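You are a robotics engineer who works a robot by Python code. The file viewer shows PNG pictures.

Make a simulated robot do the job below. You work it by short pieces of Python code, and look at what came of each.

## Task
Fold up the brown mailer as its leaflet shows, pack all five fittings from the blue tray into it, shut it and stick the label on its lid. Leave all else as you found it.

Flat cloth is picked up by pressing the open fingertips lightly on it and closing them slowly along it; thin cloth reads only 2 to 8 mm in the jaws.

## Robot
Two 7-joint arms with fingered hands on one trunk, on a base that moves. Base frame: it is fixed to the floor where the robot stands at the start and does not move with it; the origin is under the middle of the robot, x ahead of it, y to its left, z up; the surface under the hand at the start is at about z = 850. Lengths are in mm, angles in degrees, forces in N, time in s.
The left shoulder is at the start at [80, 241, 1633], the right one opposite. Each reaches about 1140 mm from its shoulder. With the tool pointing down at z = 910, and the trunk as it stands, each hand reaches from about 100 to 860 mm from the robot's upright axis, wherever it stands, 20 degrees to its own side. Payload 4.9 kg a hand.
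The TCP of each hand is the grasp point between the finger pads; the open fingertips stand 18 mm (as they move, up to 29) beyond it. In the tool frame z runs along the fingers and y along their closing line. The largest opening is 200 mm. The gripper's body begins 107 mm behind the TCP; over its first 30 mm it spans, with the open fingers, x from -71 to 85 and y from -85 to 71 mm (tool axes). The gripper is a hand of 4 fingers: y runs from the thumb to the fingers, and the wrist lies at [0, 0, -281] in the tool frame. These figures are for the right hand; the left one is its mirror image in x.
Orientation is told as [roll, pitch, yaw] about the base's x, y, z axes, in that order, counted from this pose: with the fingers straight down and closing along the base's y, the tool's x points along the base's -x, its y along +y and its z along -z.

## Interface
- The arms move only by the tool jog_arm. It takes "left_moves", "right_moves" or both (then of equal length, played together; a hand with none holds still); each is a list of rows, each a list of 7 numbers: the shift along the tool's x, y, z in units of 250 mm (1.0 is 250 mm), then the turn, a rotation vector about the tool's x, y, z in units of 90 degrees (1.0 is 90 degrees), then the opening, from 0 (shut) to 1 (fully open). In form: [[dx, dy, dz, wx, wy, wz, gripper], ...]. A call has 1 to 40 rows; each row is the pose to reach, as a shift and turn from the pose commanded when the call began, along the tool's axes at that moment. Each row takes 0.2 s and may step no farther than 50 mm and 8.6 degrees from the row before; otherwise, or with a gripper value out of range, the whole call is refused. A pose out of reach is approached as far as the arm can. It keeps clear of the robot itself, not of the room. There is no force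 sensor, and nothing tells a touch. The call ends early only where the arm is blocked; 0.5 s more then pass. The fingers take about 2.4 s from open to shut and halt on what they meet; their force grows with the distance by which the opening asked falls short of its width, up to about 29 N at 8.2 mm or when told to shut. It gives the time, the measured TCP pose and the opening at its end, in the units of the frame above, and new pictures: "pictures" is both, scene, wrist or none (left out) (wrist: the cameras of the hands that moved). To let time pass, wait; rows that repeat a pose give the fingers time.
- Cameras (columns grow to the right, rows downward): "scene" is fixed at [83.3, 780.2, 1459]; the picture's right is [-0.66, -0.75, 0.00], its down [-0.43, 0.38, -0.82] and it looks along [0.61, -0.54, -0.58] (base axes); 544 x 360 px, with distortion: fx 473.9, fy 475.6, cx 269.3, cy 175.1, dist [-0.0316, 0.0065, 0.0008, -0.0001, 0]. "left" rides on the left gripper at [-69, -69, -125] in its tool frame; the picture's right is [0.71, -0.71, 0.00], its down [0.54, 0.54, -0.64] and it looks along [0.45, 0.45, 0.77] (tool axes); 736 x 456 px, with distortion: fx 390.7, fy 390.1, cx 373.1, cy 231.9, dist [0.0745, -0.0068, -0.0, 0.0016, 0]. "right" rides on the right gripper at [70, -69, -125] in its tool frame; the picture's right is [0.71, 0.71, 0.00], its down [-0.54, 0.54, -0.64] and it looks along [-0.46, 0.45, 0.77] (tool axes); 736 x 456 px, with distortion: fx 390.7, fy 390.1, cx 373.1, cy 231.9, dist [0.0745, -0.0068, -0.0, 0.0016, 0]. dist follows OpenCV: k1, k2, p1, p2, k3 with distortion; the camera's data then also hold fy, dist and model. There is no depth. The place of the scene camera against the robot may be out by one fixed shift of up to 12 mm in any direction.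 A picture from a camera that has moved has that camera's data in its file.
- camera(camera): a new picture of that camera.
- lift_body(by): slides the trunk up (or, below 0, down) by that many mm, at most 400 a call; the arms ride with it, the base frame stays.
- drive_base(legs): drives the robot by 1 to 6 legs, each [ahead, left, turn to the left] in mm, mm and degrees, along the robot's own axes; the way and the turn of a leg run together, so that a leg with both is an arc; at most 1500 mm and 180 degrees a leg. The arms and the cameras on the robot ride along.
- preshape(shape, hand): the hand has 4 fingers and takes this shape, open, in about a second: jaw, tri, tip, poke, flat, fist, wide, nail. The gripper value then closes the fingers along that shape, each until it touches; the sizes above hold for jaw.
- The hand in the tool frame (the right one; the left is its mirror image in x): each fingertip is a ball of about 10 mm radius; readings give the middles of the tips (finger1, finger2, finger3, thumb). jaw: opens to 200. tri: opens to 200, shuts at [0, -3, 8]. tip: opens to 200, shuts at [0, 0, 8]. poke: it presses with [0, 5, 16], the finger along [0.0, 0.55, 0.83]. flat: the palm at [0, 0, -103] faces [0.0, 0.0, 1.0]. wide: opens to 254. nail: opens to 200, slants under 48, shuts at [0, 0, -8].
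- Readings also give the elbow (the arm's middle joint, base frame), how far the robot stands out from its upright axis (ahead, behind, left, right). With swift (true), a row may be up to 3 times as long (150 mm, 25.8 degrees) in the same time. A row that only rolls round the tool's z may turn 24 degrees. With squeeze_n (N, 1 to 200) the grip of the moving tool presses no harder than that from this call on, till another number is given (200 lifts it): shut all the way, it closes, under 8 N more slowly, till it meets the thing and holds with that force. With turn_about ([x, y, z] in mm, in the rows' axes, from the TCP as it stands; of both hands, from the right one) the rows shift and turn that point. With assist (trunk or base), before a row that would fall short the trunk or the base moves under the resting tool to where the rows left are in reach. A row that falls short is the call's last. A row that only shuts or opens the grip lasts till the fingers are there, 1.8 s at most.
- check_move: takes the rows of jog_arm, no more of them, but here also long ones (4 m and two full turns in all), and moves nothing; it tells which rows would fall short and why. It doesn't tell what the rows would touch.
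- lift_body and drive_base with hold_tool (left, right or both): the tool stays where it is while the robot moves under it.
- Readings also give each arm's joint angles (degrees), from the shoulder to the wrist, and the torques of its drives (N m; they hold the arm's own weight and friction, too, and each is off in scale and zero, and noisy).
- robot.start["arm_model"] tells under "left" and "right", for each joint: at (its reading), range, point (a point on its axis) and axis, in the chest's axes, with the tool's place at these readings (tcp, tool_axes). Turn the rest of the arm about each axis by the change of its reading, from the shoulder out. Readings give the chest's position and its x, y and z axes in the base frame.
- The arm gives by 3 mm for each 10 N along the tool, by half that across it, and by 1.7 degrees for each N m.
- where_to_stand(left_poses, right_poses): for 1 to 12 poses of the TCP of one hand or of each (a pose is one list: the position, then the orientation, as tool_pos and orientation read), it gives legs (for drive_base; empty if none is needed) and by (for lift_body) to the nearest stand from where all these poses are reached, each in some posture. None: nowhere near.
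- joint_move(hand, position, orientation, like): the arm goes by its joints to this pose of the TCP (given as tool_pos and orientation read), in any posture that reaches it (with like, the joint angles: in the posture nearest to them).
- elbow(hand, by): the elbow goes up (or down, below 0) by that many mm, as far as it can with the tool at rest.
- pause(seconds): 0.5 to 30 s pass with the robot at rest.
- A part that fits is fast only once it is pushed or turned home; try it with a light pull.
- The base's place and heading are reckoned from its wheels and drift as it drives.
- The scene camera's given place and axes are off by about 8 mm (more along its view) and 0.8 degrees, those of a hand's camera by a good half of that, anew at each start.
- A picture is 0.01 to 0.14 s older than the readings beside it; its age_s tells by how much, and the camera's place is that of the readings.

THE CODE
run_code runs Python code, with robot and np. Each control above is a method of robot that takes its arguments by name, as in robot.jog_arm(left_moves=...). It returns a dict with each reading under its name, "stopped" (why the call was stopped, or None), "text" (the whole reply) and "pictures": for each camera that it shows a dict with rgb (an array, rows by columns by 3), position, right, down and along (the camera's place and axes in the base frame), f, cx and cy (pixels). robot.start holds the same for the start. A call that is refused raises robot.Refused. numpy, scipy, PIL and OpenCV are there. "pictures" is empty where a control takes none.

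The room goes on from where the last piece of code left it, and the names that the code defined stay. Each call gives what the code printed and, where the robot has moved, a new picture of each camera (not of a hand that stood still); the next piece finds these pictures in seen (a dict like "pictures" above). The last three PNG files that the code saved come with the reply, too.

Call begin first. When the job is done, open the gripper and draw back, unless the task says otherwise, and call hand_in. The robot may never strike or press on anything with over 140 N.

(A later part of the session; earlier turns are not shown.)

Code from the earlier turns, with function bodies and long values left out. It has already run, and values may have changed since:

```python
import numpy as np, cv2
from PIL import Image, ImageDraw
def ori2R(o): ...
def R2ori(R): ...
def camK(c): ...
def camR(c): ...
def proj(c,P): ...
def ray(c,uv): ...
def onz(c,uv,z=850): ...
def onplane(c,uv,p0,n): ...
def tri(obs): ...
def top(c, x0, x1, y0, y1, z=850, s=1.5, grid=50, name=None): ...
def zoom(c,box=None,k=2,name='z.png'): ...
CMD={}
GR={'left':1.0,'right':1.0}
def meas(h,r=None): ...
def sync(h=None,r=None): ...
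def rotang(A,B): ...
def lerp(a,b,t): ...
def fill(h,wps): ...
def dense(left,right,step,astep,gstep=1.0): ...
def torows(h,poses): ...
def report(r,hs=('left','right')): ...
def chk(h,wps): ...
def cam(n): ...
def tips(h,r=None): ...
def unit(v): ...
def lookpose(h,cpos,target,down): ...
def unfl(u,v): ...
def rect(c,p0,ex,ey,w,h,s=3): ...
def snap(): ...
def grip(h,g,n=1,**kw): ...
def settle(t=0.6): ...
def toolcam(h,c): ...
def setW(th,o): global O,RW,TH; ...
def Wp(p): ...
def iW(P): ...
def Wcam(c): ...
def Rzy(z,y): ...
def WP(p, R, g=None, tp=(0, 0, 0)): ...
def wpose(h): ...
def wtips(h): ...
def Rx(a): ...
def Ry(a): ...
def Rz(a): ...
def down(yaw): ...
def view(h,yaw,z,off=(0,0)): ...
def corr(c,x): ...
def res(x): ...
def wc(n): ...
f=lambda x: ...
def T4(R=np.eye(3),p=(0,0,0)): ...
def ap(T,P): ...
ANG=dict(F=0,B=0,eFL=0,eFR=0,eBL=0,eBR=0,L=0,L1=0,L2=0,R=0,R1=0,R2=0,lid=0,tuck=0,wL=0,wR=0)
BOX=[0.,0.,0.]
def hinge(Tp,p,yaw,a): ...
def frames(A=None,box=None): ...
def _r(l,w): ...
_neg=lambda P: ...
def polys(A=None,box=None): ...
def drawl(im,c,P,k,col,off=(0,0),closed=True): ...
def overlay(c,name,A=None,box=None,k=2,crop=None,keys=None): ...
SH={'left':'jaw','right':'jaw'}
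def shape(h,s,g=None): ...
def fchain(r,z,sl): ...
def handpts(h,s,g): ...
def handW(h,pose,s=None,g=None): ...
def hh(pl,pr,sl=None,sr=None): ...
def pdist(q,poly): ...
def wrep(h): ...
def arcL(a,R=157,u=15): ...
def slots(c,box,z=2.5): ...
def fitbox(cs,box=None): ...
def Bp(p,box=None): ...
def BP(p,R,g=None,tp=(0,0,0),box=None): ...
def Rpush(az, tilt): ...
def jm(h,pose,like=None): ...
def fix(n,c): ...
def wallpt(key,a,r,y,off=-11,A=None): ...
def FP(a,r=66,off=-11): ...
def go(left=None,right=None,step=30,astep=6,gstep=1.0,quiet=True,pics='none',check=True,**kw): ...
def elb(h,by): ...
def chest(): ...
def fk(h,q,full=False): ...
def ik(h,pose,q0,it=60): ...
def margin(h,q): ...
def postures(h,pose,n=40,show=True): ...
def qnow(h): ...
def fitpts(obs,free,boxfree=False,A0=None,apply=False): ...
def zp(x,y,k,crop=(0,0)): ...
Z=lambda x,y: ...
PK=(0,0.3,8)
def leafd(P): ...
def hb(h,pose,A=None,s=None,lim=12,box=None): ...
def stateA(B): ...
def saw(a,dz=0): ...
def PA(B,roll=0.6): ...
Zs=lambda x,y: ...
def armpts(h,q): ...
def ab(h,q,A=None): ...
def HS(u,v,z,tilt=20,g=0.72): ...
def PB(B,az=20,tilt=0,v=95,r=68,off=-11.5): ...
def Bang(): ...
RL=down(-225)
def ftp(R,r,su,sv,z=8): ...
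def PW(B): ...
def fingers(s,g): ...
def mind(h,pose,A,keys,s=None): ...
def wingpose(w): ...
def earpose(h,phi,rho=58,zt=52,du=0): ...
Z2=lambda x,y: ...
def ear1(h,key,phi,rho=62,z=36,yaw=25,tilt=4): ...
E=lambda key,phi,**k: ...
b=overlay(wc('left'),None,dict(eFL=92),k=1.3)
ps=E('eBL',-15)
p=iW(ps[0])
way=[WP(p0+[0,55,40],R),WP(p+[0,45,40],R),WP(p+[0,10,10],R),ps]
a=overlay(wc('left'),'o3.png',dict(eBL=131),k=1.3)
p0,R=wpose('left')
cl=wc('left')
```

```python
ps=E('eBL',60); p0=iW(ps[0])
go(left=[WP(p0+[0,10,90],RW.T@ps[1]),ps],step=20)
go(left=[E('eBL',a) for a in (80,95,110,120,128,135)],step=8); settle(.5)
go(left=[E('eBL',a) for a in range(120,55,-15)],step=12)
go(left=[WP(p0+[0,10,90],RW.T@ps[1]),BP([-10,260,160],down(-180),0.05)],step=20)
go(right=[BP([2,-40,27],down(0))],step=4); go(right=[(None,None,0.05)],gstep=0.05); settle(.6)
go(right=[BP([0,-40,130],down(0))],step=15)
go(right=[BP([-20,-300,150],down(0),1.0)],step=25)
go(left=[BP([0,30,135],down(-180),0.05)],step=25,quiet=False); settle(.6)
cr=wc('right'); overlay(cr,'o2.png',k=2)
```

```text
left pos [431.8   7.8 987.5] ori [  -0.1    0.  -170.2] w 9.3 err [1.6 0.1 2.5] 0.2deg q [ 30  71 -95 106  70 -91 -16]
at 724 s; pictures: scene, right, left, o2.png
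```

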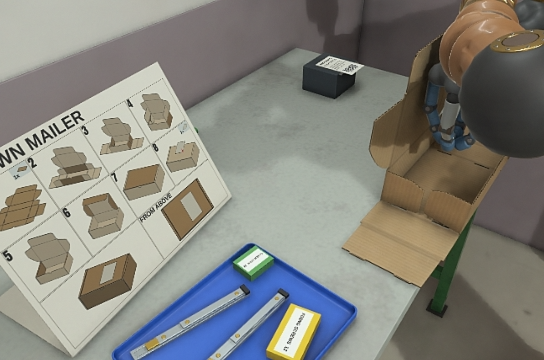

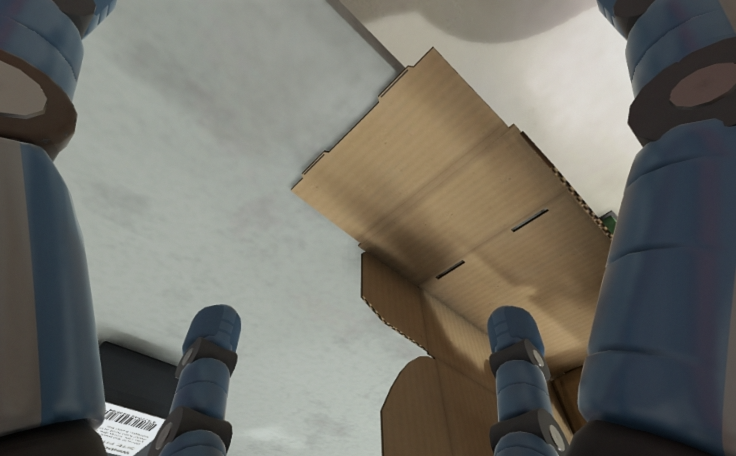

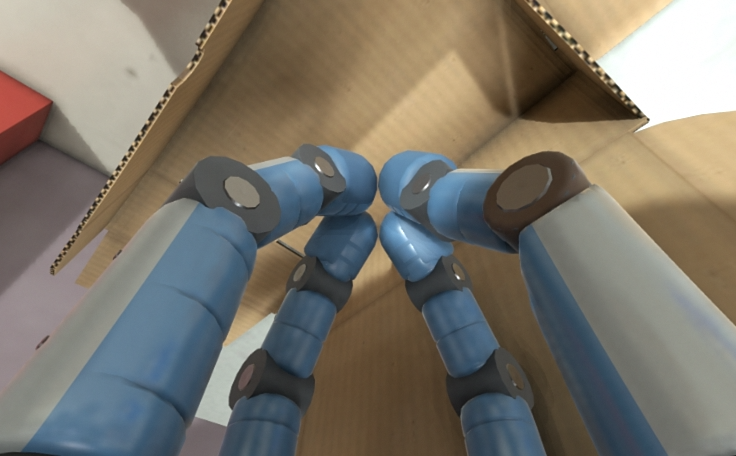

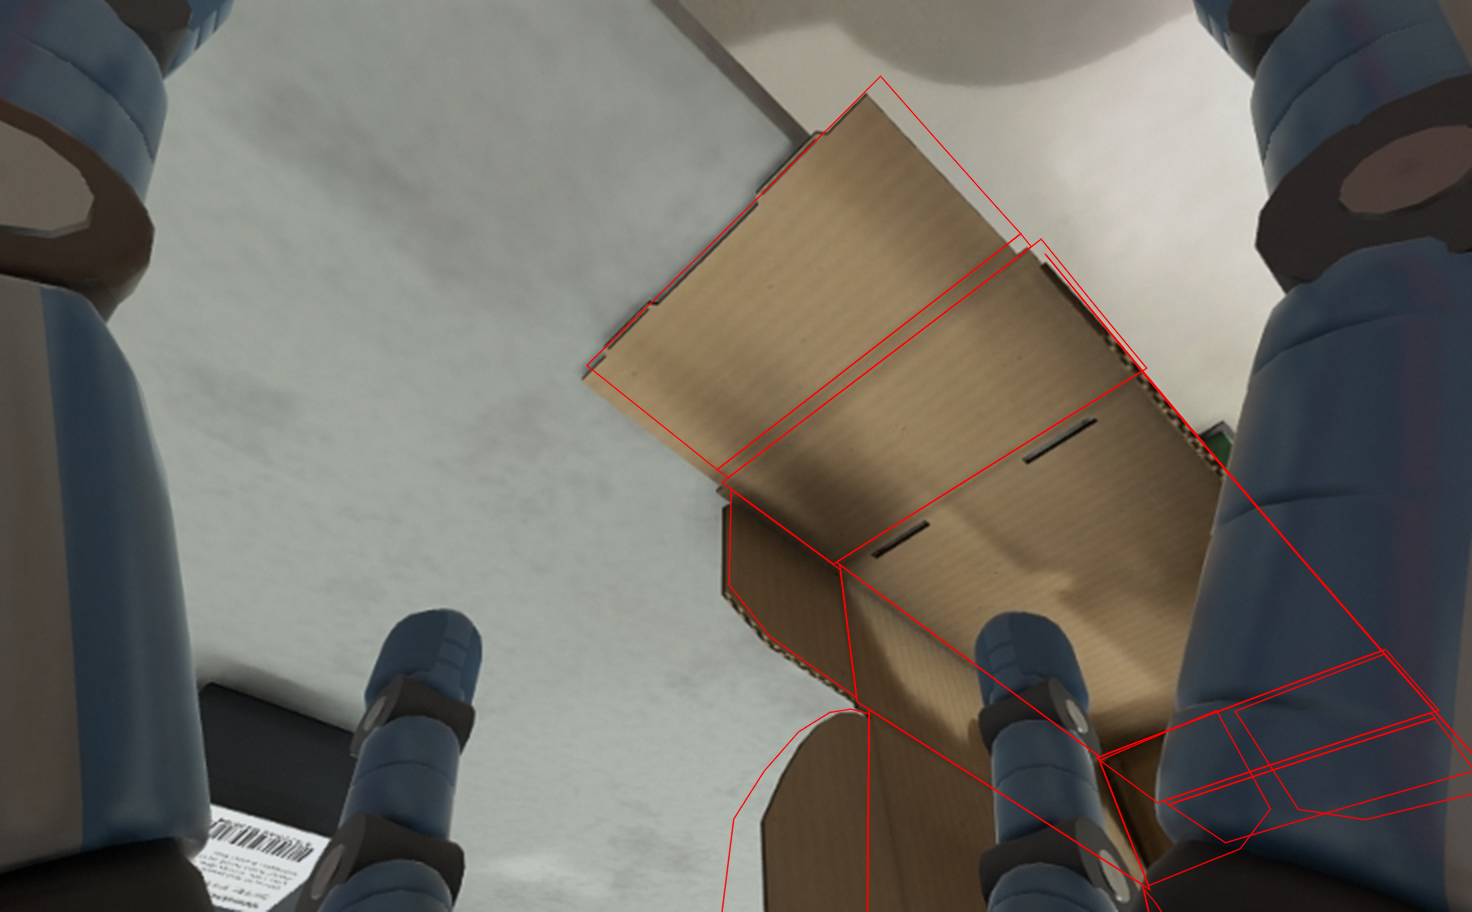

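```python
go(right=[BP([0,-300,170],down(45))]); settle(.6)
cr=wc('right'); b=fitbox([cr]); overlay(cr,'o2.png',dict(eFL=95,eBL=94),box=b,k=2)
```

```text
box [-126.4   -6.8   -2. ] 2 2.0
at 727 s; pictures: scene, right, o2.png
```

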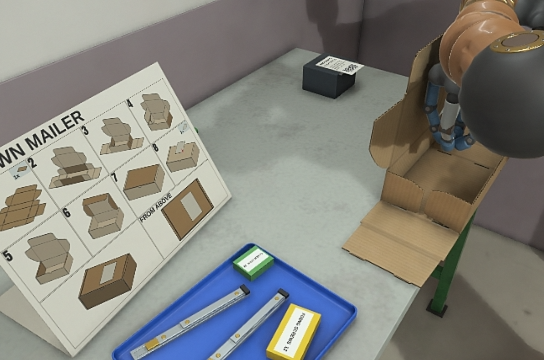

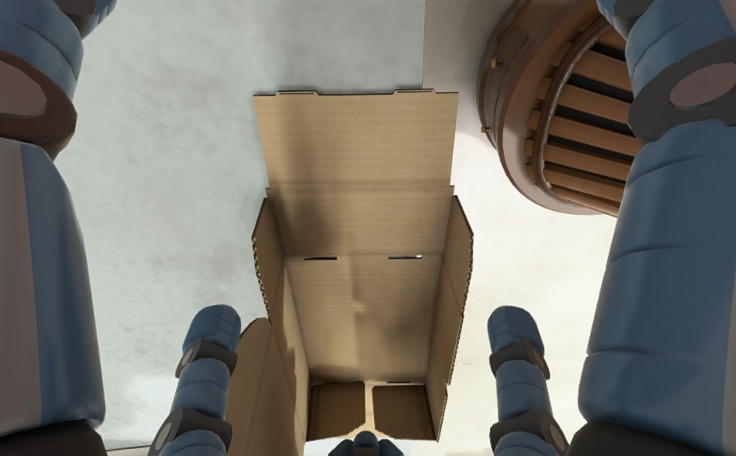

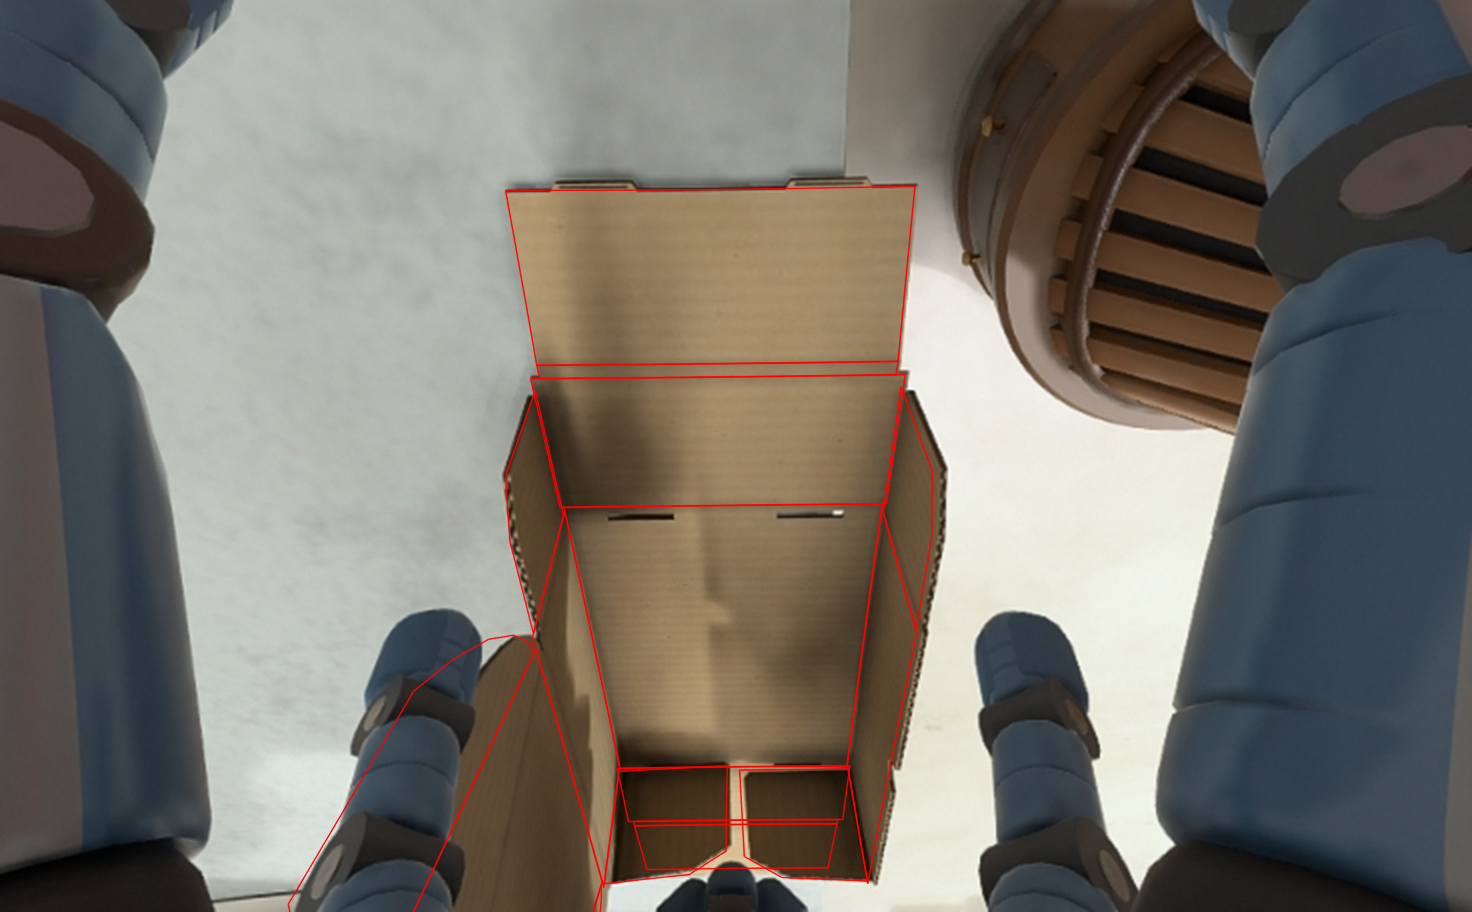

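```python
BL=[-129,-8,-2.4]; BOX[:]=[-126.8,-7,-2.1]; ANG.update(F=88,B=89.5,lid=-6,eFL=95,eBL=94)
go(left=[BP([2,30,60],down(-180),box=BL)],step=15); go(left=[BP([2,30,27],down(-180),box=BL)],step=6)
go(left=[(None,None,0.23)],gstep=0.04); settle(.8)
go(left=[BP([2,30,17],down(-180),box=BL)],step=3); settle(.6); wrep('left')
overlay(wc('right'),'o3.png',k=1.5)
ER=lambda key,phi,**k: ear1('right',key,phi,z=38,tilt=0,**k)
for key,phi,A in (('eFR',-15,{}),('eFR',132,dict(eFR=132)),('eBR',-15,dict(eFR=94)),('eBR',132,dict(eFR=94,eBR=132))): print(hb('right',ER(key,phi),A),hh(CMD['left'],ER(key,phi)))
ps=ER('eFR',-15); p=iW(ps[0])
go(right=[WP([p[0],p[1]-10,140],RW.T@ps[1]),ps],step=20)
go(right=[ER('eFR',a) for a in range(-5,61,8)],step=6); settle(.5)
overlay(wc('right'),'o2.png',dict(eFR=59),k=1.5)
```

```text
left meas [-125.1   20.1   21.6] cmd [-125.7   21.9   17. ] 0.1deg w 46.9 tips [[-158.3, 21.8, 12.2], [-126.1, -13.0, 13.7], [-91.9, 18.7, 13.7], [-123.4, 52.7, 14.0]]
[] (156, 'f2.0', 'f2.1')
['eFR:f2.2 1'] (36, 'f2.0', 'f2.1')
[] (156, 'f2.0', 'f2.1')
['eBR:f2.1 0'] (36, 'f2.0', 'f2.1')
at 744 s; pictures: scene, right, left, o3.png, o2.png
```

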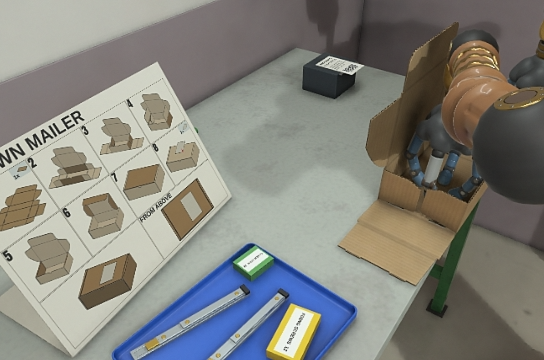

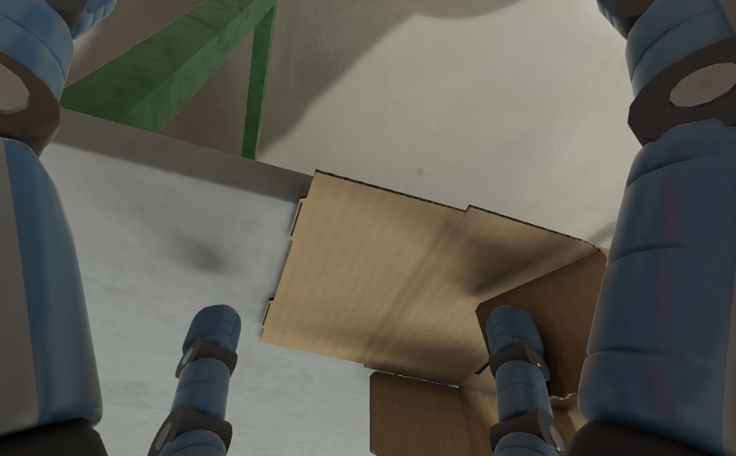

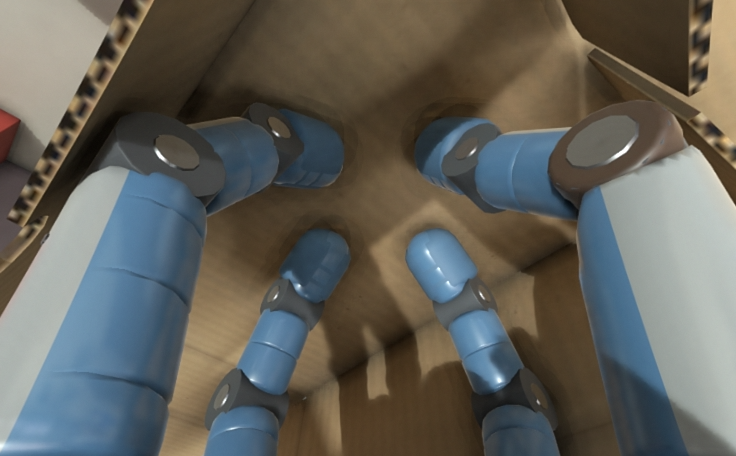

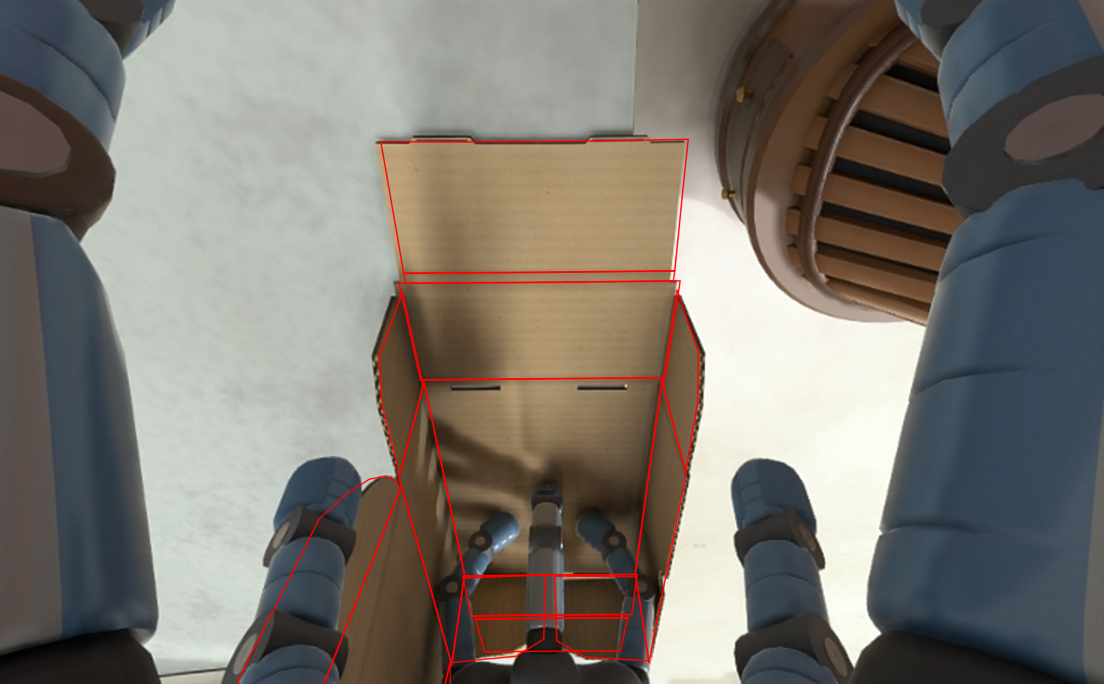

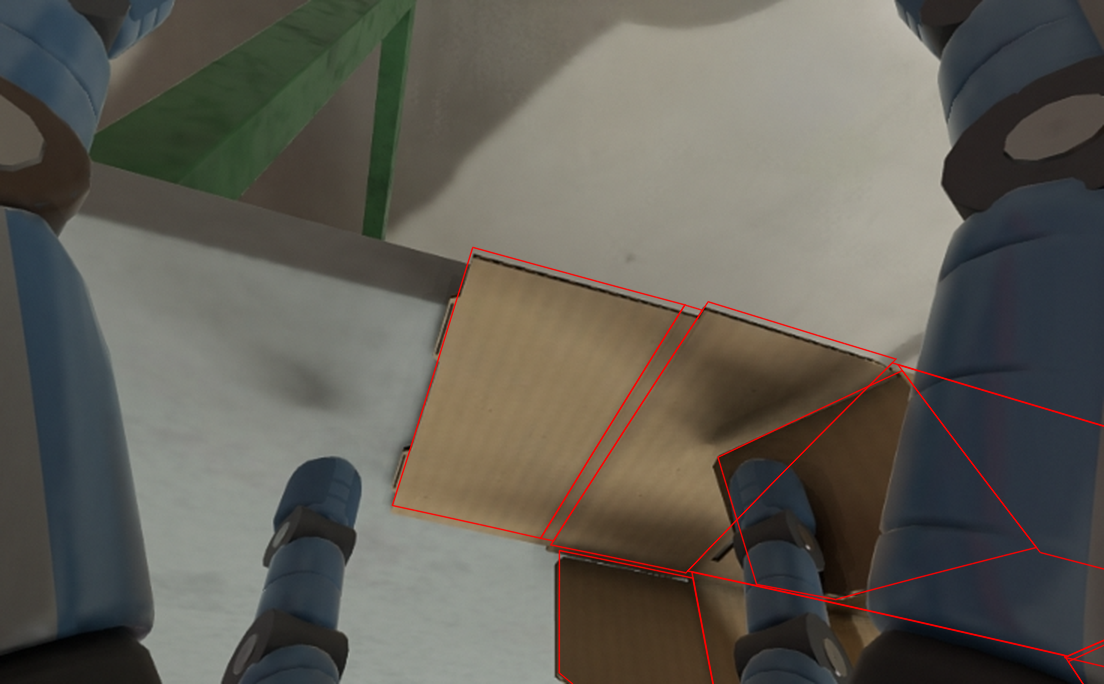

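```python
BOX[:]=[-124,-7.5,-2.3]
go(right=[ER('eFR',a) for a in list(range(66,125,8))+[128,131]],step=6); settle(.6)
go(right=[ER('eFR',a) for a in range(120,55,-15)],step=12)
ANG['eFR']=94
ps=ER('eBR',-15); p=iW(ps[0]); p0,R=wpose('right')
go(right=[WP(p0+[0,-55,20],R),WP(p+[0,-45,20],R),WP(p+[0,-10,5],R),ps],step=20)
go(right=[ER('eBR',a) for a in range(-5,61,8)],step=6); settle(.5)
overlay(wc('right'),'o2.png',dict(eBR=59),k=1.5)
```

```text
at 759 s; pictures: scene, right, o2.png
```

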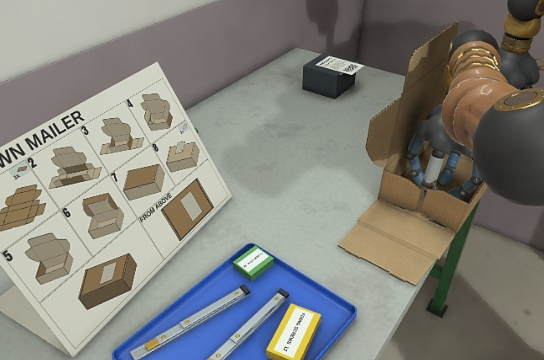

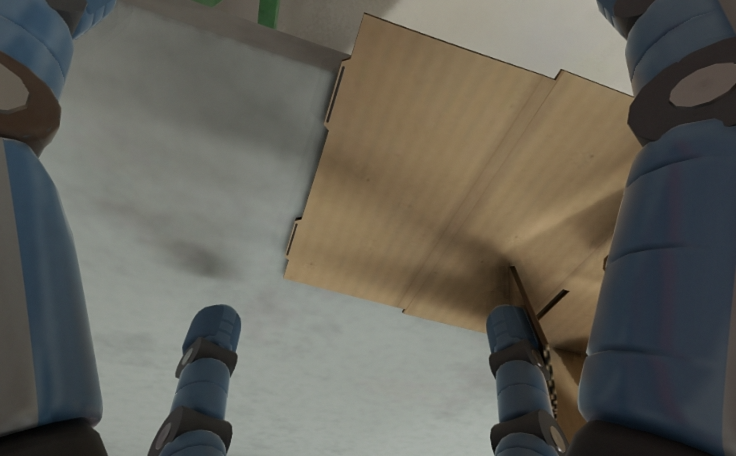

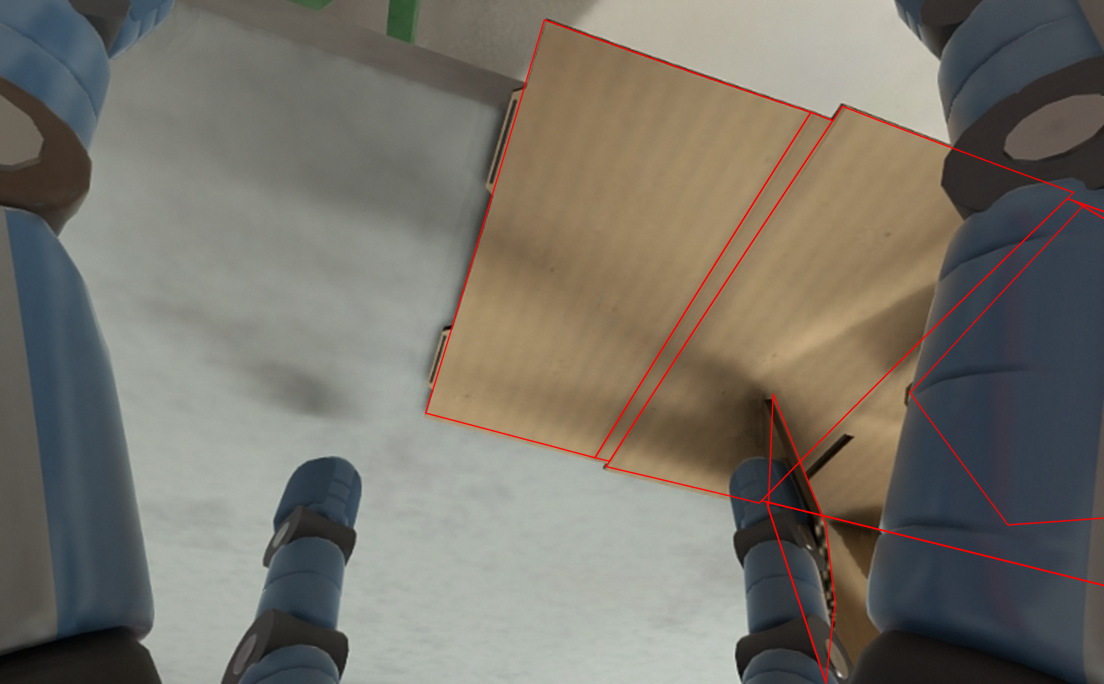

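```python
go(right=[ER('eBR',a) for a in list(range(66,125,8))+[128,133]],step=6); settle(.7)
go(right=[ER('eBR',a) for a in range(120,55,-15)],step=12)
ANG['eBR']=94
p0,R=wpose('right'); go(right=[WP(p0+[0,-10,90],R),BP([0,-260,190],down(45))],step=20); settle(.5)
cr=wc('right'); overlay(cr,'o2.png',k=2)
```

```text
at 771 s; pictures: scene, right, o2.png
```

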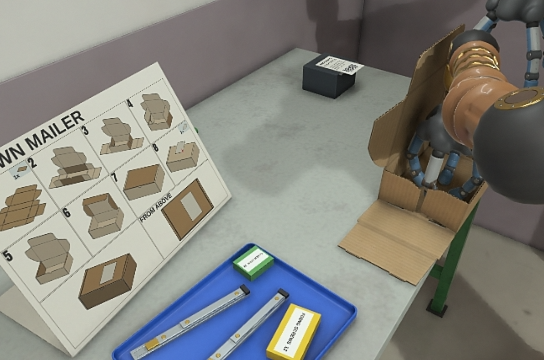

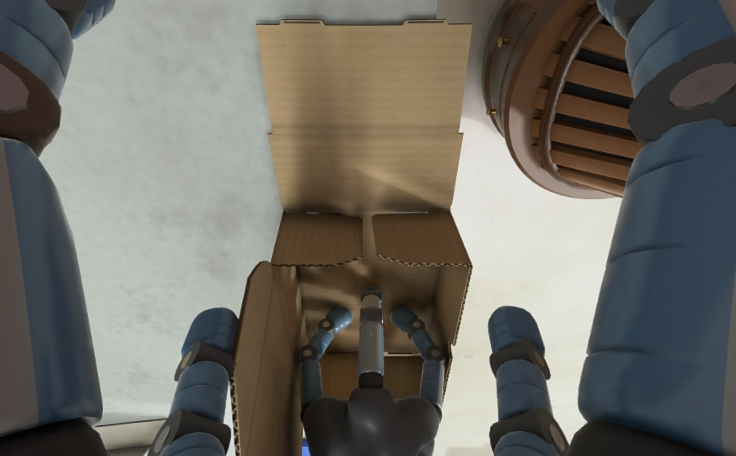

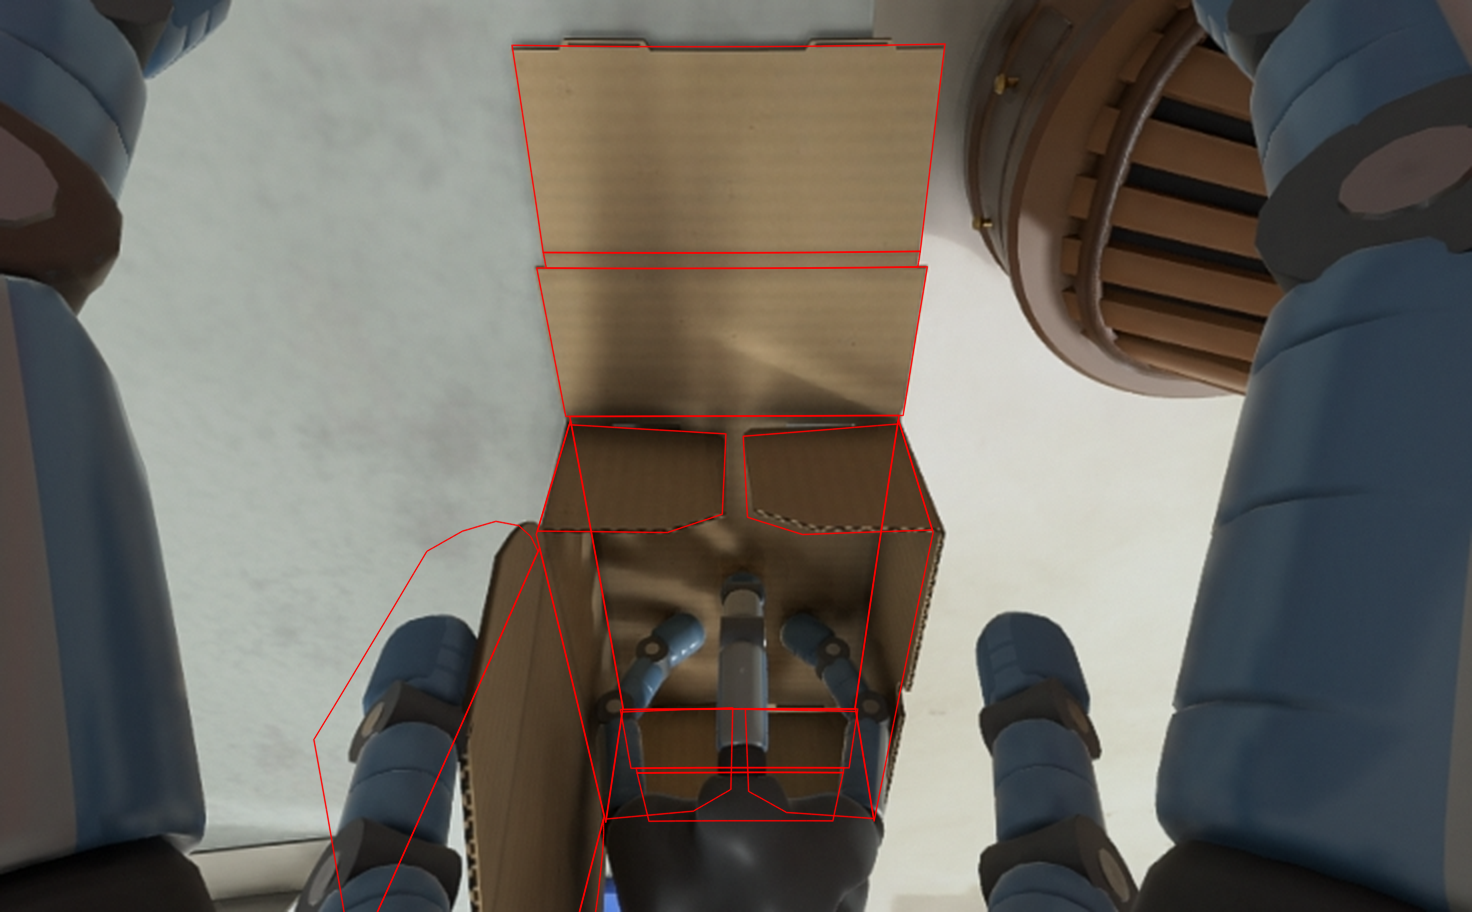

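```python
go(right=[BP([0,-330,200],down(45))],step=15); settle(.6)
cr=wc('right'); overlay(cr,'o2.png',k=2); overlay(wc('scene'),'o.png',k=3,crop=(220,0,544,330))
```

```text
at 773 s; pictures: scene, right, o2.png, o.png
```

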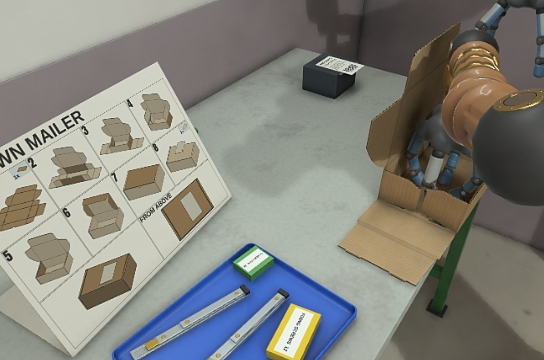

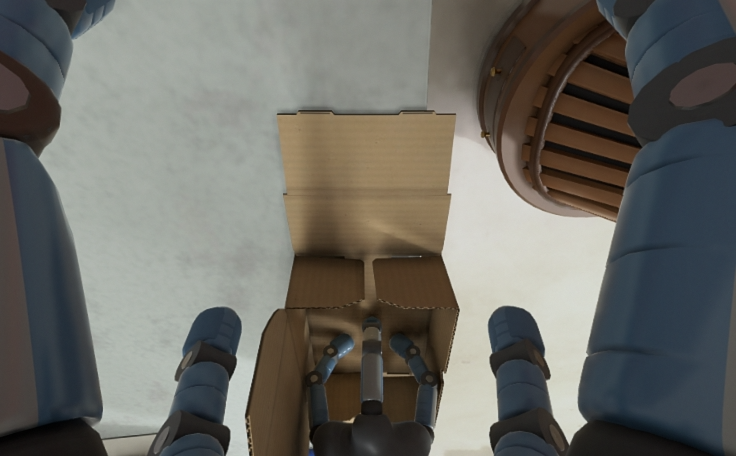

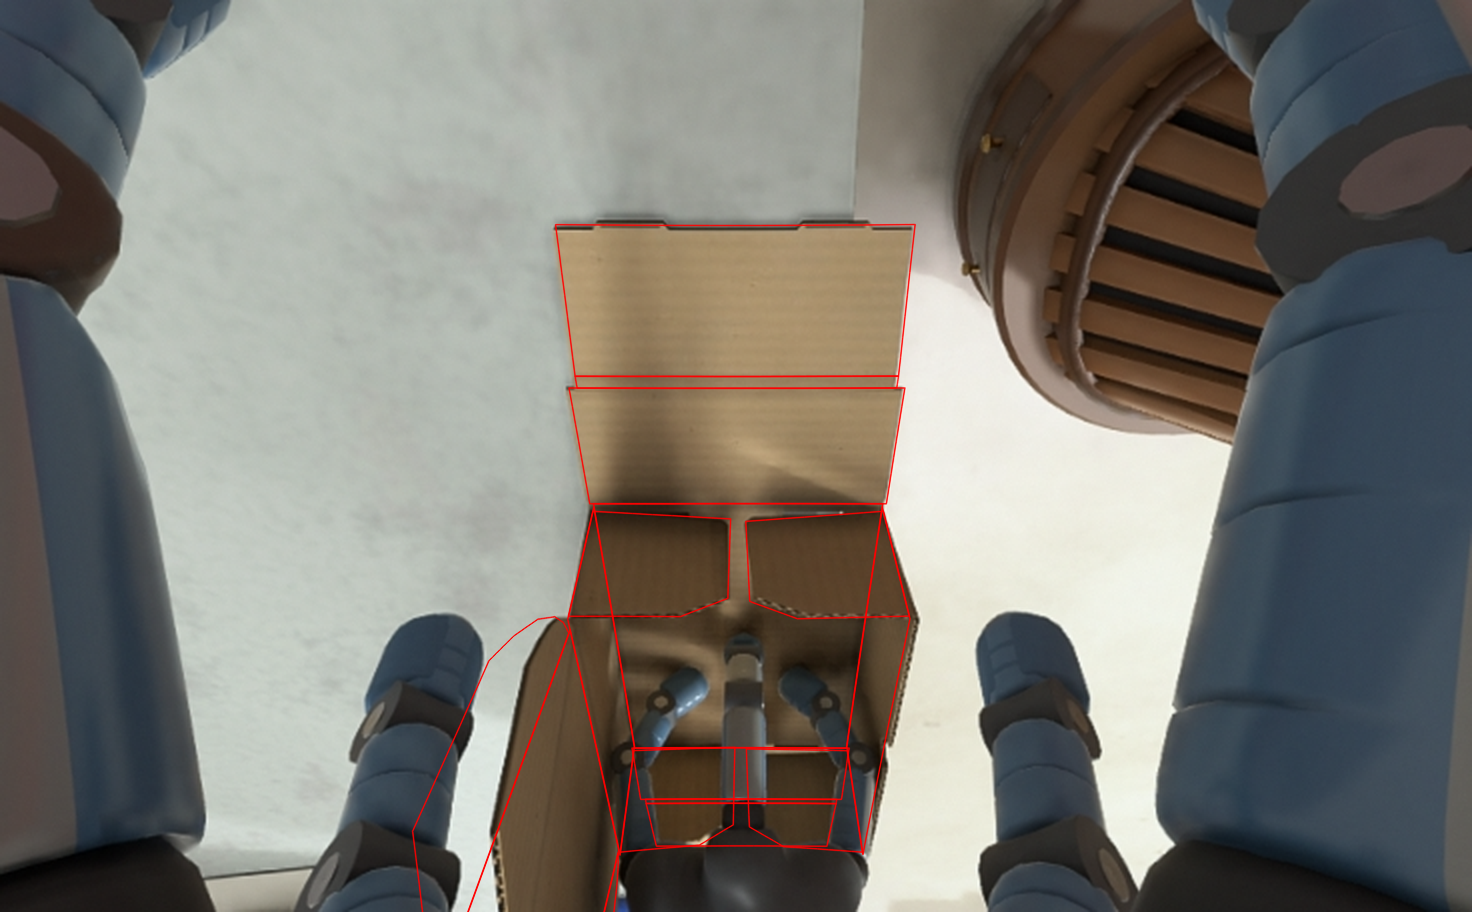

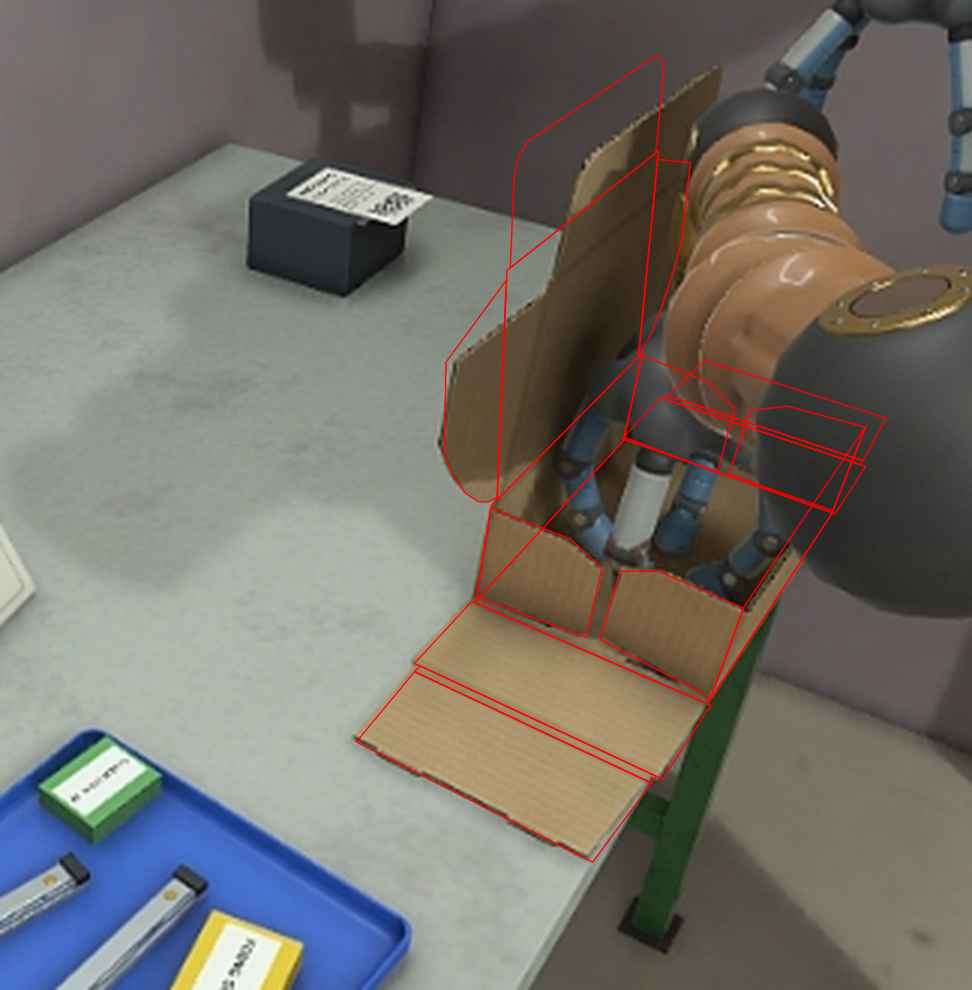

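```python
ANG.update(F=84,B=90,lid=1,wL=-18,wR=0,eFR=92,eBR=93); BOX[:]=[-124,-7.5,-2.3]; BL=[-125.5,-8,-2.5]
go(left=[BP([0,30,28],down(-180),box=BL)],step=4); go(left=[(None,None,0.08)],gstep=0.05); settle(.6)
go(left=[BP([-3,35,30],down(-200),box=BL),BP([0,50,30],down(-225),box=BL),BP([18,60,27],down(-225),box=BL)],step=10)
go(left=[BP([18,60,16],down(-225),box=BL)],step=3); settle(.6); wrep('left'); print(hb('left',CMD['left']))
cr=wc('right'); overlay(cr,'o2.png',k=2)
```

```text
left meas [-103.9   50.5   22.3] cmd [-104.9   51.2   16. ] 0.5deg w 16.0 tips [[-115.7, 63.6, 14.1], [-116.6, 39.4, 13.9], [-92.2, 38.4, 14.3], [-91.5, 62.2, 14.6]]
['floor:f1.2 -5', 'floor:f2.2 -5', 'floor:f3.2 -5', 'floor:f4.2 -5', 'B:f3.0 11', 'B:f4.0 11', 'eFL:f1.0 7', 'eBL:f4.0 11', 'lid:f3.0 10', 'lid:f4.0 10', 'lid:body -8', 'tuck:body 10', 'table:f1.2 -2']
at 782 s; pictures: scene, left, o2.png
```

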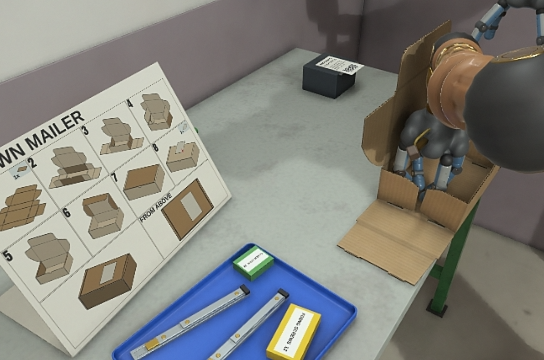

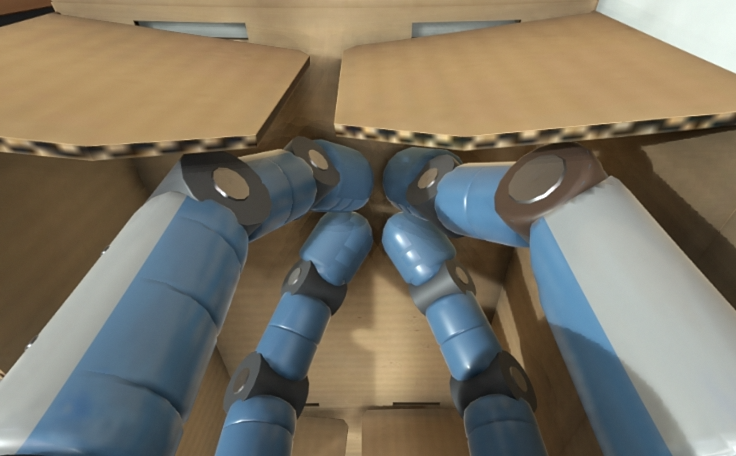

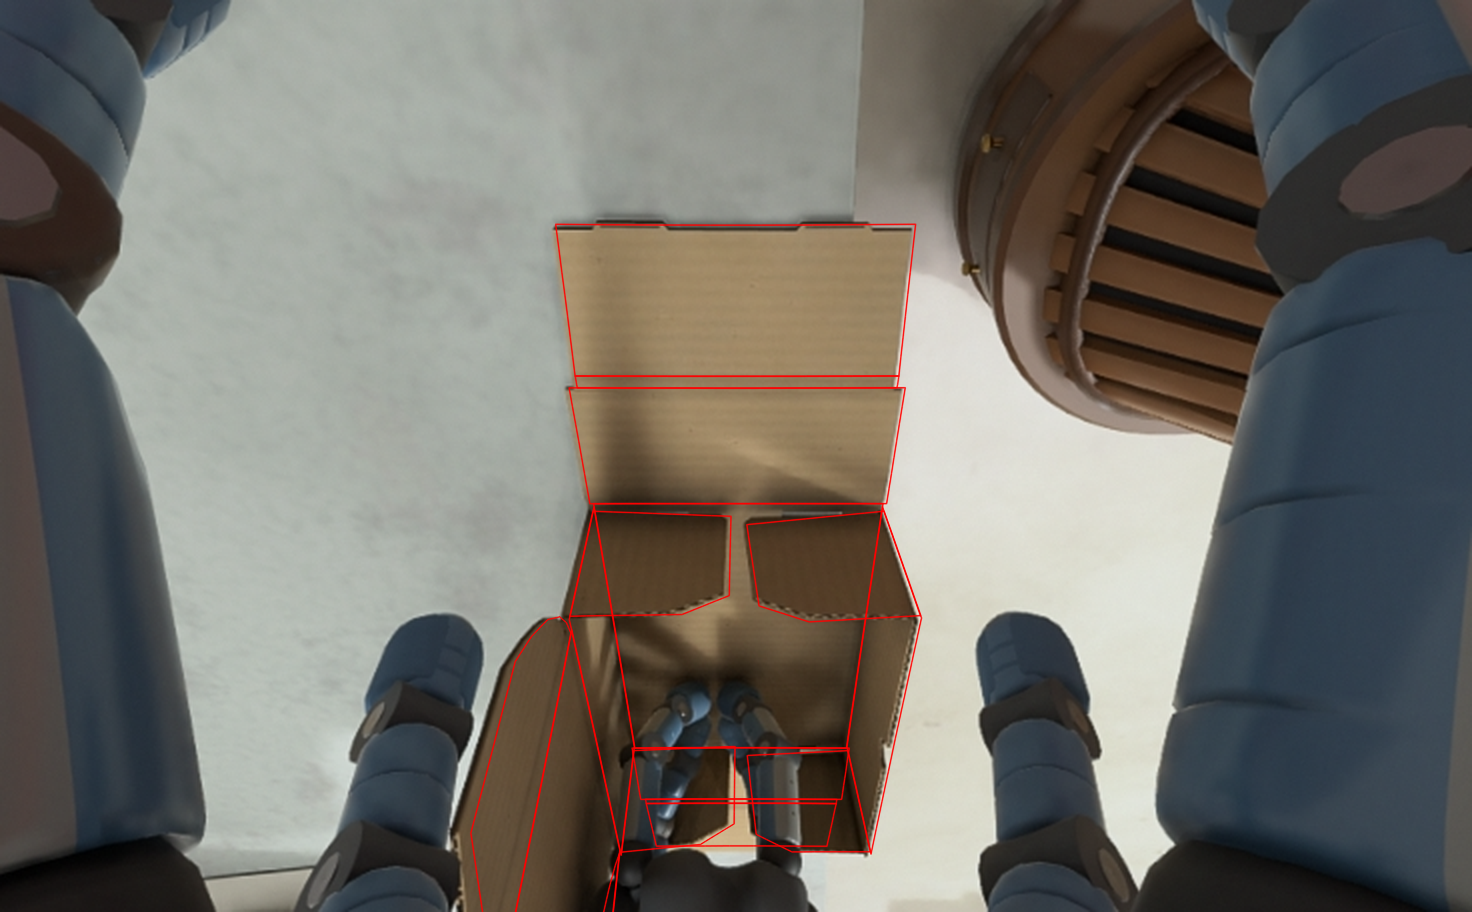

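```python
import inspect
print(BOX,BL,ANG)
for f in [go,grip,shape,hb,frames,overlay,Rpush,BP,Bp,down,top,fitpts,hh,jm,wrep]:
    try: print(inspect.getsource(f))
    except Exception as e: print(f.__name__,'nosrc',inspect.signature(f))
wrep('left');wrep('right')
from PIL import Image
for n in ['scene','left','right']:
    r=robot.camera(camera=n)
    Image.fromarray(r['pictures'][n]['rgb']).save(f'/tmp/{n}.png')
```

```text
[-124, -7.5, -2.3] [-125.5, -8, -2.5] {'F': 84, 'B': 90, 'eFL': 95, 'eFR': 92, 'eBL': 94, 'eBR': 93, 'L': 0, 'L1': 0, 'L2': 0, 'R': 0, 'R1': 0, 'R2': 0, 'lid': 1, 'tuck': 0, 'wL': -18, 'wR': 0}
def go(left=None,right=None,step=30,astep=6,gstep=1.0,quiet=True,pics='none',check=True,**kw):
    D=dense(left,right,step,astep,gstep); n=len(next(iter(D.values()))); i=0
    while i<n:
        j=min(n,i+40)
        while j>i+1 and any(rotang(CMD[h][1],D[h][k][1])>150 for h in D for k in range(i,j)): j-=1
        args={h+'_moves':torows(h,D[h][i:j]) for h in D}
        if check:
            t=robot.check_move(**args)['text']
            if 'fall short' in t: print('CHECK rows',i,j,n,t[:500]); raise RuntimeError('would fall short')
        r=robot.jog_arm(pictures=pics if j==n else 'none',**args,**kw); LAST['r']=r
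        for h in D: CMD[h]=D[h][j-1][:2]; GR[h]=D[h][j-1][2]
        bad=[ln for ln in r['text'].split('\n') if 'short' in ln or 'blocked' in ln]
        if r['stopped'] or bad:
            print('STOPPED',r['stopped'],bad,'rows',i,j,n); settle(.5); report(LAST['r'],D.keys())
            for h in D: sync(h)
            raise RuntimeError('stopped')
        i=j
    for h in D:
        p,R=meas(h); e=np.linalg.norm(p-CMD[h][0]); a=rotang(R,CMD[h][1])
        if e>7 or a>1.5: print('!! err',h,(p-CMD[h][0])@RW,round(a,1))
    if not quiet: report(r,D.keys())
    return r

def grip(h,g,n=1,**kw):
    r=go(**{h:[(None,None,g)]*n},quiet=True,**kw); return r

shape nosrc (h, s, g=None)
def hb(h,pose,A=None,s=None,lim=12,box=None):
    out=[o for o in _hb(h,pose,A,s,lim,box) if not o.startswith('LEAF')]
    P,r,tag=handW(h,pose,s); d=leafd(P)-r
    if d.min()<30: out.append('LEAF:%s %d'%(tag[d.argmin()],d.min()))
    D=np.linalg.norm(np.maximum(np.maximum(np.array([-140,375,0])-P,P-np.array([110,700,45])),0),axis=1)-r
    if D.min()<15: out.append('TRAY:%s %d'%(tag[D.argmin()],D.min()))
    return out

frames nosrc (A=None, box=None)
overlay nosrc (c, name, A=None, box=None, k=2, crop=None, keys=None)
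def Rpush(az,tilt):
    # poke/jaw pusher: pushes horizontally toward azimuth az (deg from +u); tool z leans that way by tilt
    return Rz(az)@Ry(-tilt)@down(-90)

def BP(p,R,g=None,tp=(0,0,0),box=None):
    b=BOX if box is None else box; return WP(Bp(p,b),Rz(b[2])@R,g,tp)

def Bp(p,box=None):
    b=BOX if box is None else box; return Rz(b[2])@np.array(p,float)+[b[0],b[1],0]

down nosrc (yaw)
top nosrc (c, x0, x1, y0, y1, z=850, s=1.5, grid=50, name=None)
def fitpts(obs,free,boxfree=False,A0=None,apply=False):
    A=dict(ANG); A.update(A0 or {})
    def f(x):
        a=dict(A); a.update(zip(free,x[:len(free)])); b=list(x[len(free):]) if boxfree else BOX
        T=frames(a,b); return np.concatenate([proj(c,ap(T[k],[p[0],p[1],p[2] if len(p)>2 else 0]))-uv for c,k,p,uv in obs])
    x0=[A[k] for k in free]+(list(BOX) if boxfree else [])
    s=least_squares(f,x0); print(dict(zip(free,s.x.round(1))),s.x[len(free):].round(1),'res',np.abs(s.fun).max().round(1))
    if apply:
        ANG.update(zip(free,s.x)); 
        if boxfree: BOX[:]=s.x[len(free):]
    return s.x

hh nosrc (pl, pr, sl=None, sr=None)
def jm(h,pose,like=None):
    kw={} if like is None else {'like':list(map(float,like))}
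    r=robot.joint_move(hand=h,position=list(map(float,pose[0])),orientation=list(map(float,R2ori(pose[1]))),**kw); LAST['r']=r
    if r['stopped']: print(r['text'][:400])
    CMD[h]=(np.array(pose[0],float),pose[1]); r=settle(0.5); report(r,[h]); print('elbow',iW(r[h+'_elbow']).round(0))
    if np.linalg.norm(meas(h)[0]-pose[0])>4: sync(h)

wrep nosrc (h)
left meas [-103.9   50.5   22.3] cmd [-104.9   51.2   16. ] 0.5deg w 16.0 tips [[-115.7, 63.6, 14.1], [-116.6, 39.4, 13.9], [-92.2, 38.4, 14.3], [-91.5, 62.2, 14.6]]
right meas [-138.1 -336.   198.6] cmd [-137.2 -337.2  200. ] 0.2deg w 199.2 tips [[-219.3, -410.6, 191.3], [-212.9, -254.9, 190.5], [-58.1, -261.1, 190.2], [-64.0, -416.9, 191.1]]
at 782 s; pictures: scene.png, left.png, right.png
```

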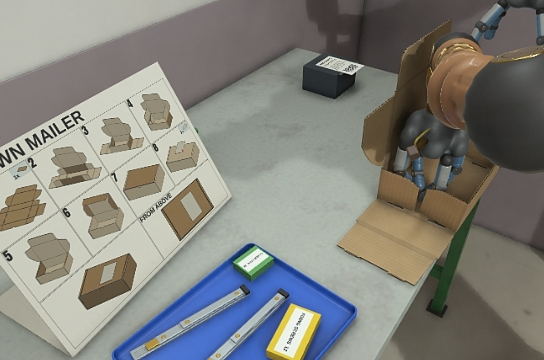

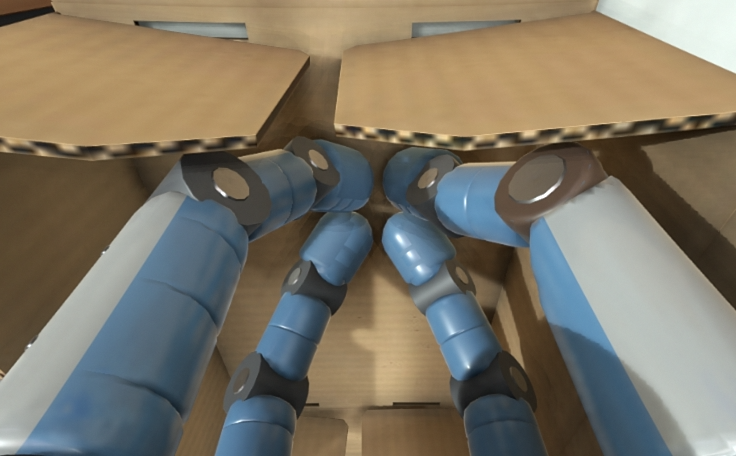

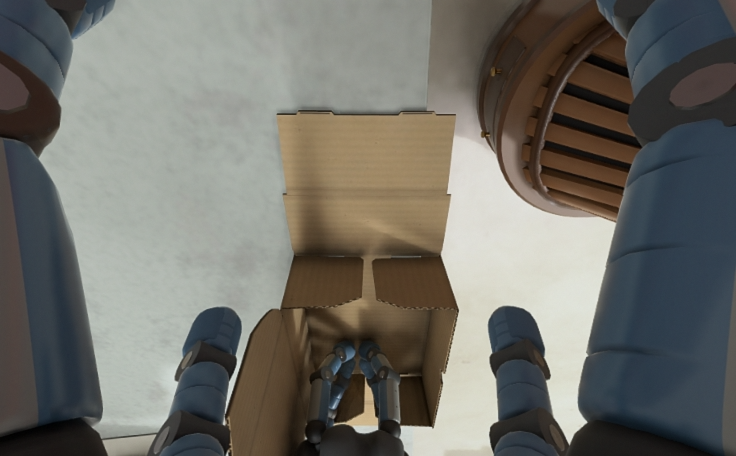

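```python
T=frames()
print({k:(np.round(v[:3,3],1).tolist() if hasattr(v,'shape') else [np.round(x,2).tolist() for x in v]) for k,v in T.items() if k in('R','R1','R2','floor')})
print(ap(T['R2'],[62,0,0]),ap(T['R2'],[62,63,0]),ap(T['R2'],[62,-63,-12]))
def sideA(s,al,be,A=None):
    a=dict(ANG if A is None else A); a[s]=al; a[s+'1']=be/2; a[s+'2']=be/2; return a
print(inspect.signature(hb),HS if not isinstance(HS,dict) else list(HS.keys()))
print(SH,GR,PK)
```

```text
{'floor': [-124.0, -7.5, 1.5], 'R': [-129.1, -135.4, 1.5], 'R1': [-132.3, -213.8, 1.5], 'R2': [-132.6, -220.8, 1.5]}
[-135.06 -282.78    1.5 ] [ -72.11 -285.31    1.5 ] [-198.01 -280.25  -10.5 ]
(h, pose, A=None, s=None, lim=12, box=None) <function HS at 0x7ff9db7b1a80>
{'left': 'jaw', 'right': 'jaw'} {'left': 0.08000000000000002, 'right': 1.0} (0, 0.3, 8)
at 782 s; pictures: none, as the robot has not moved
```

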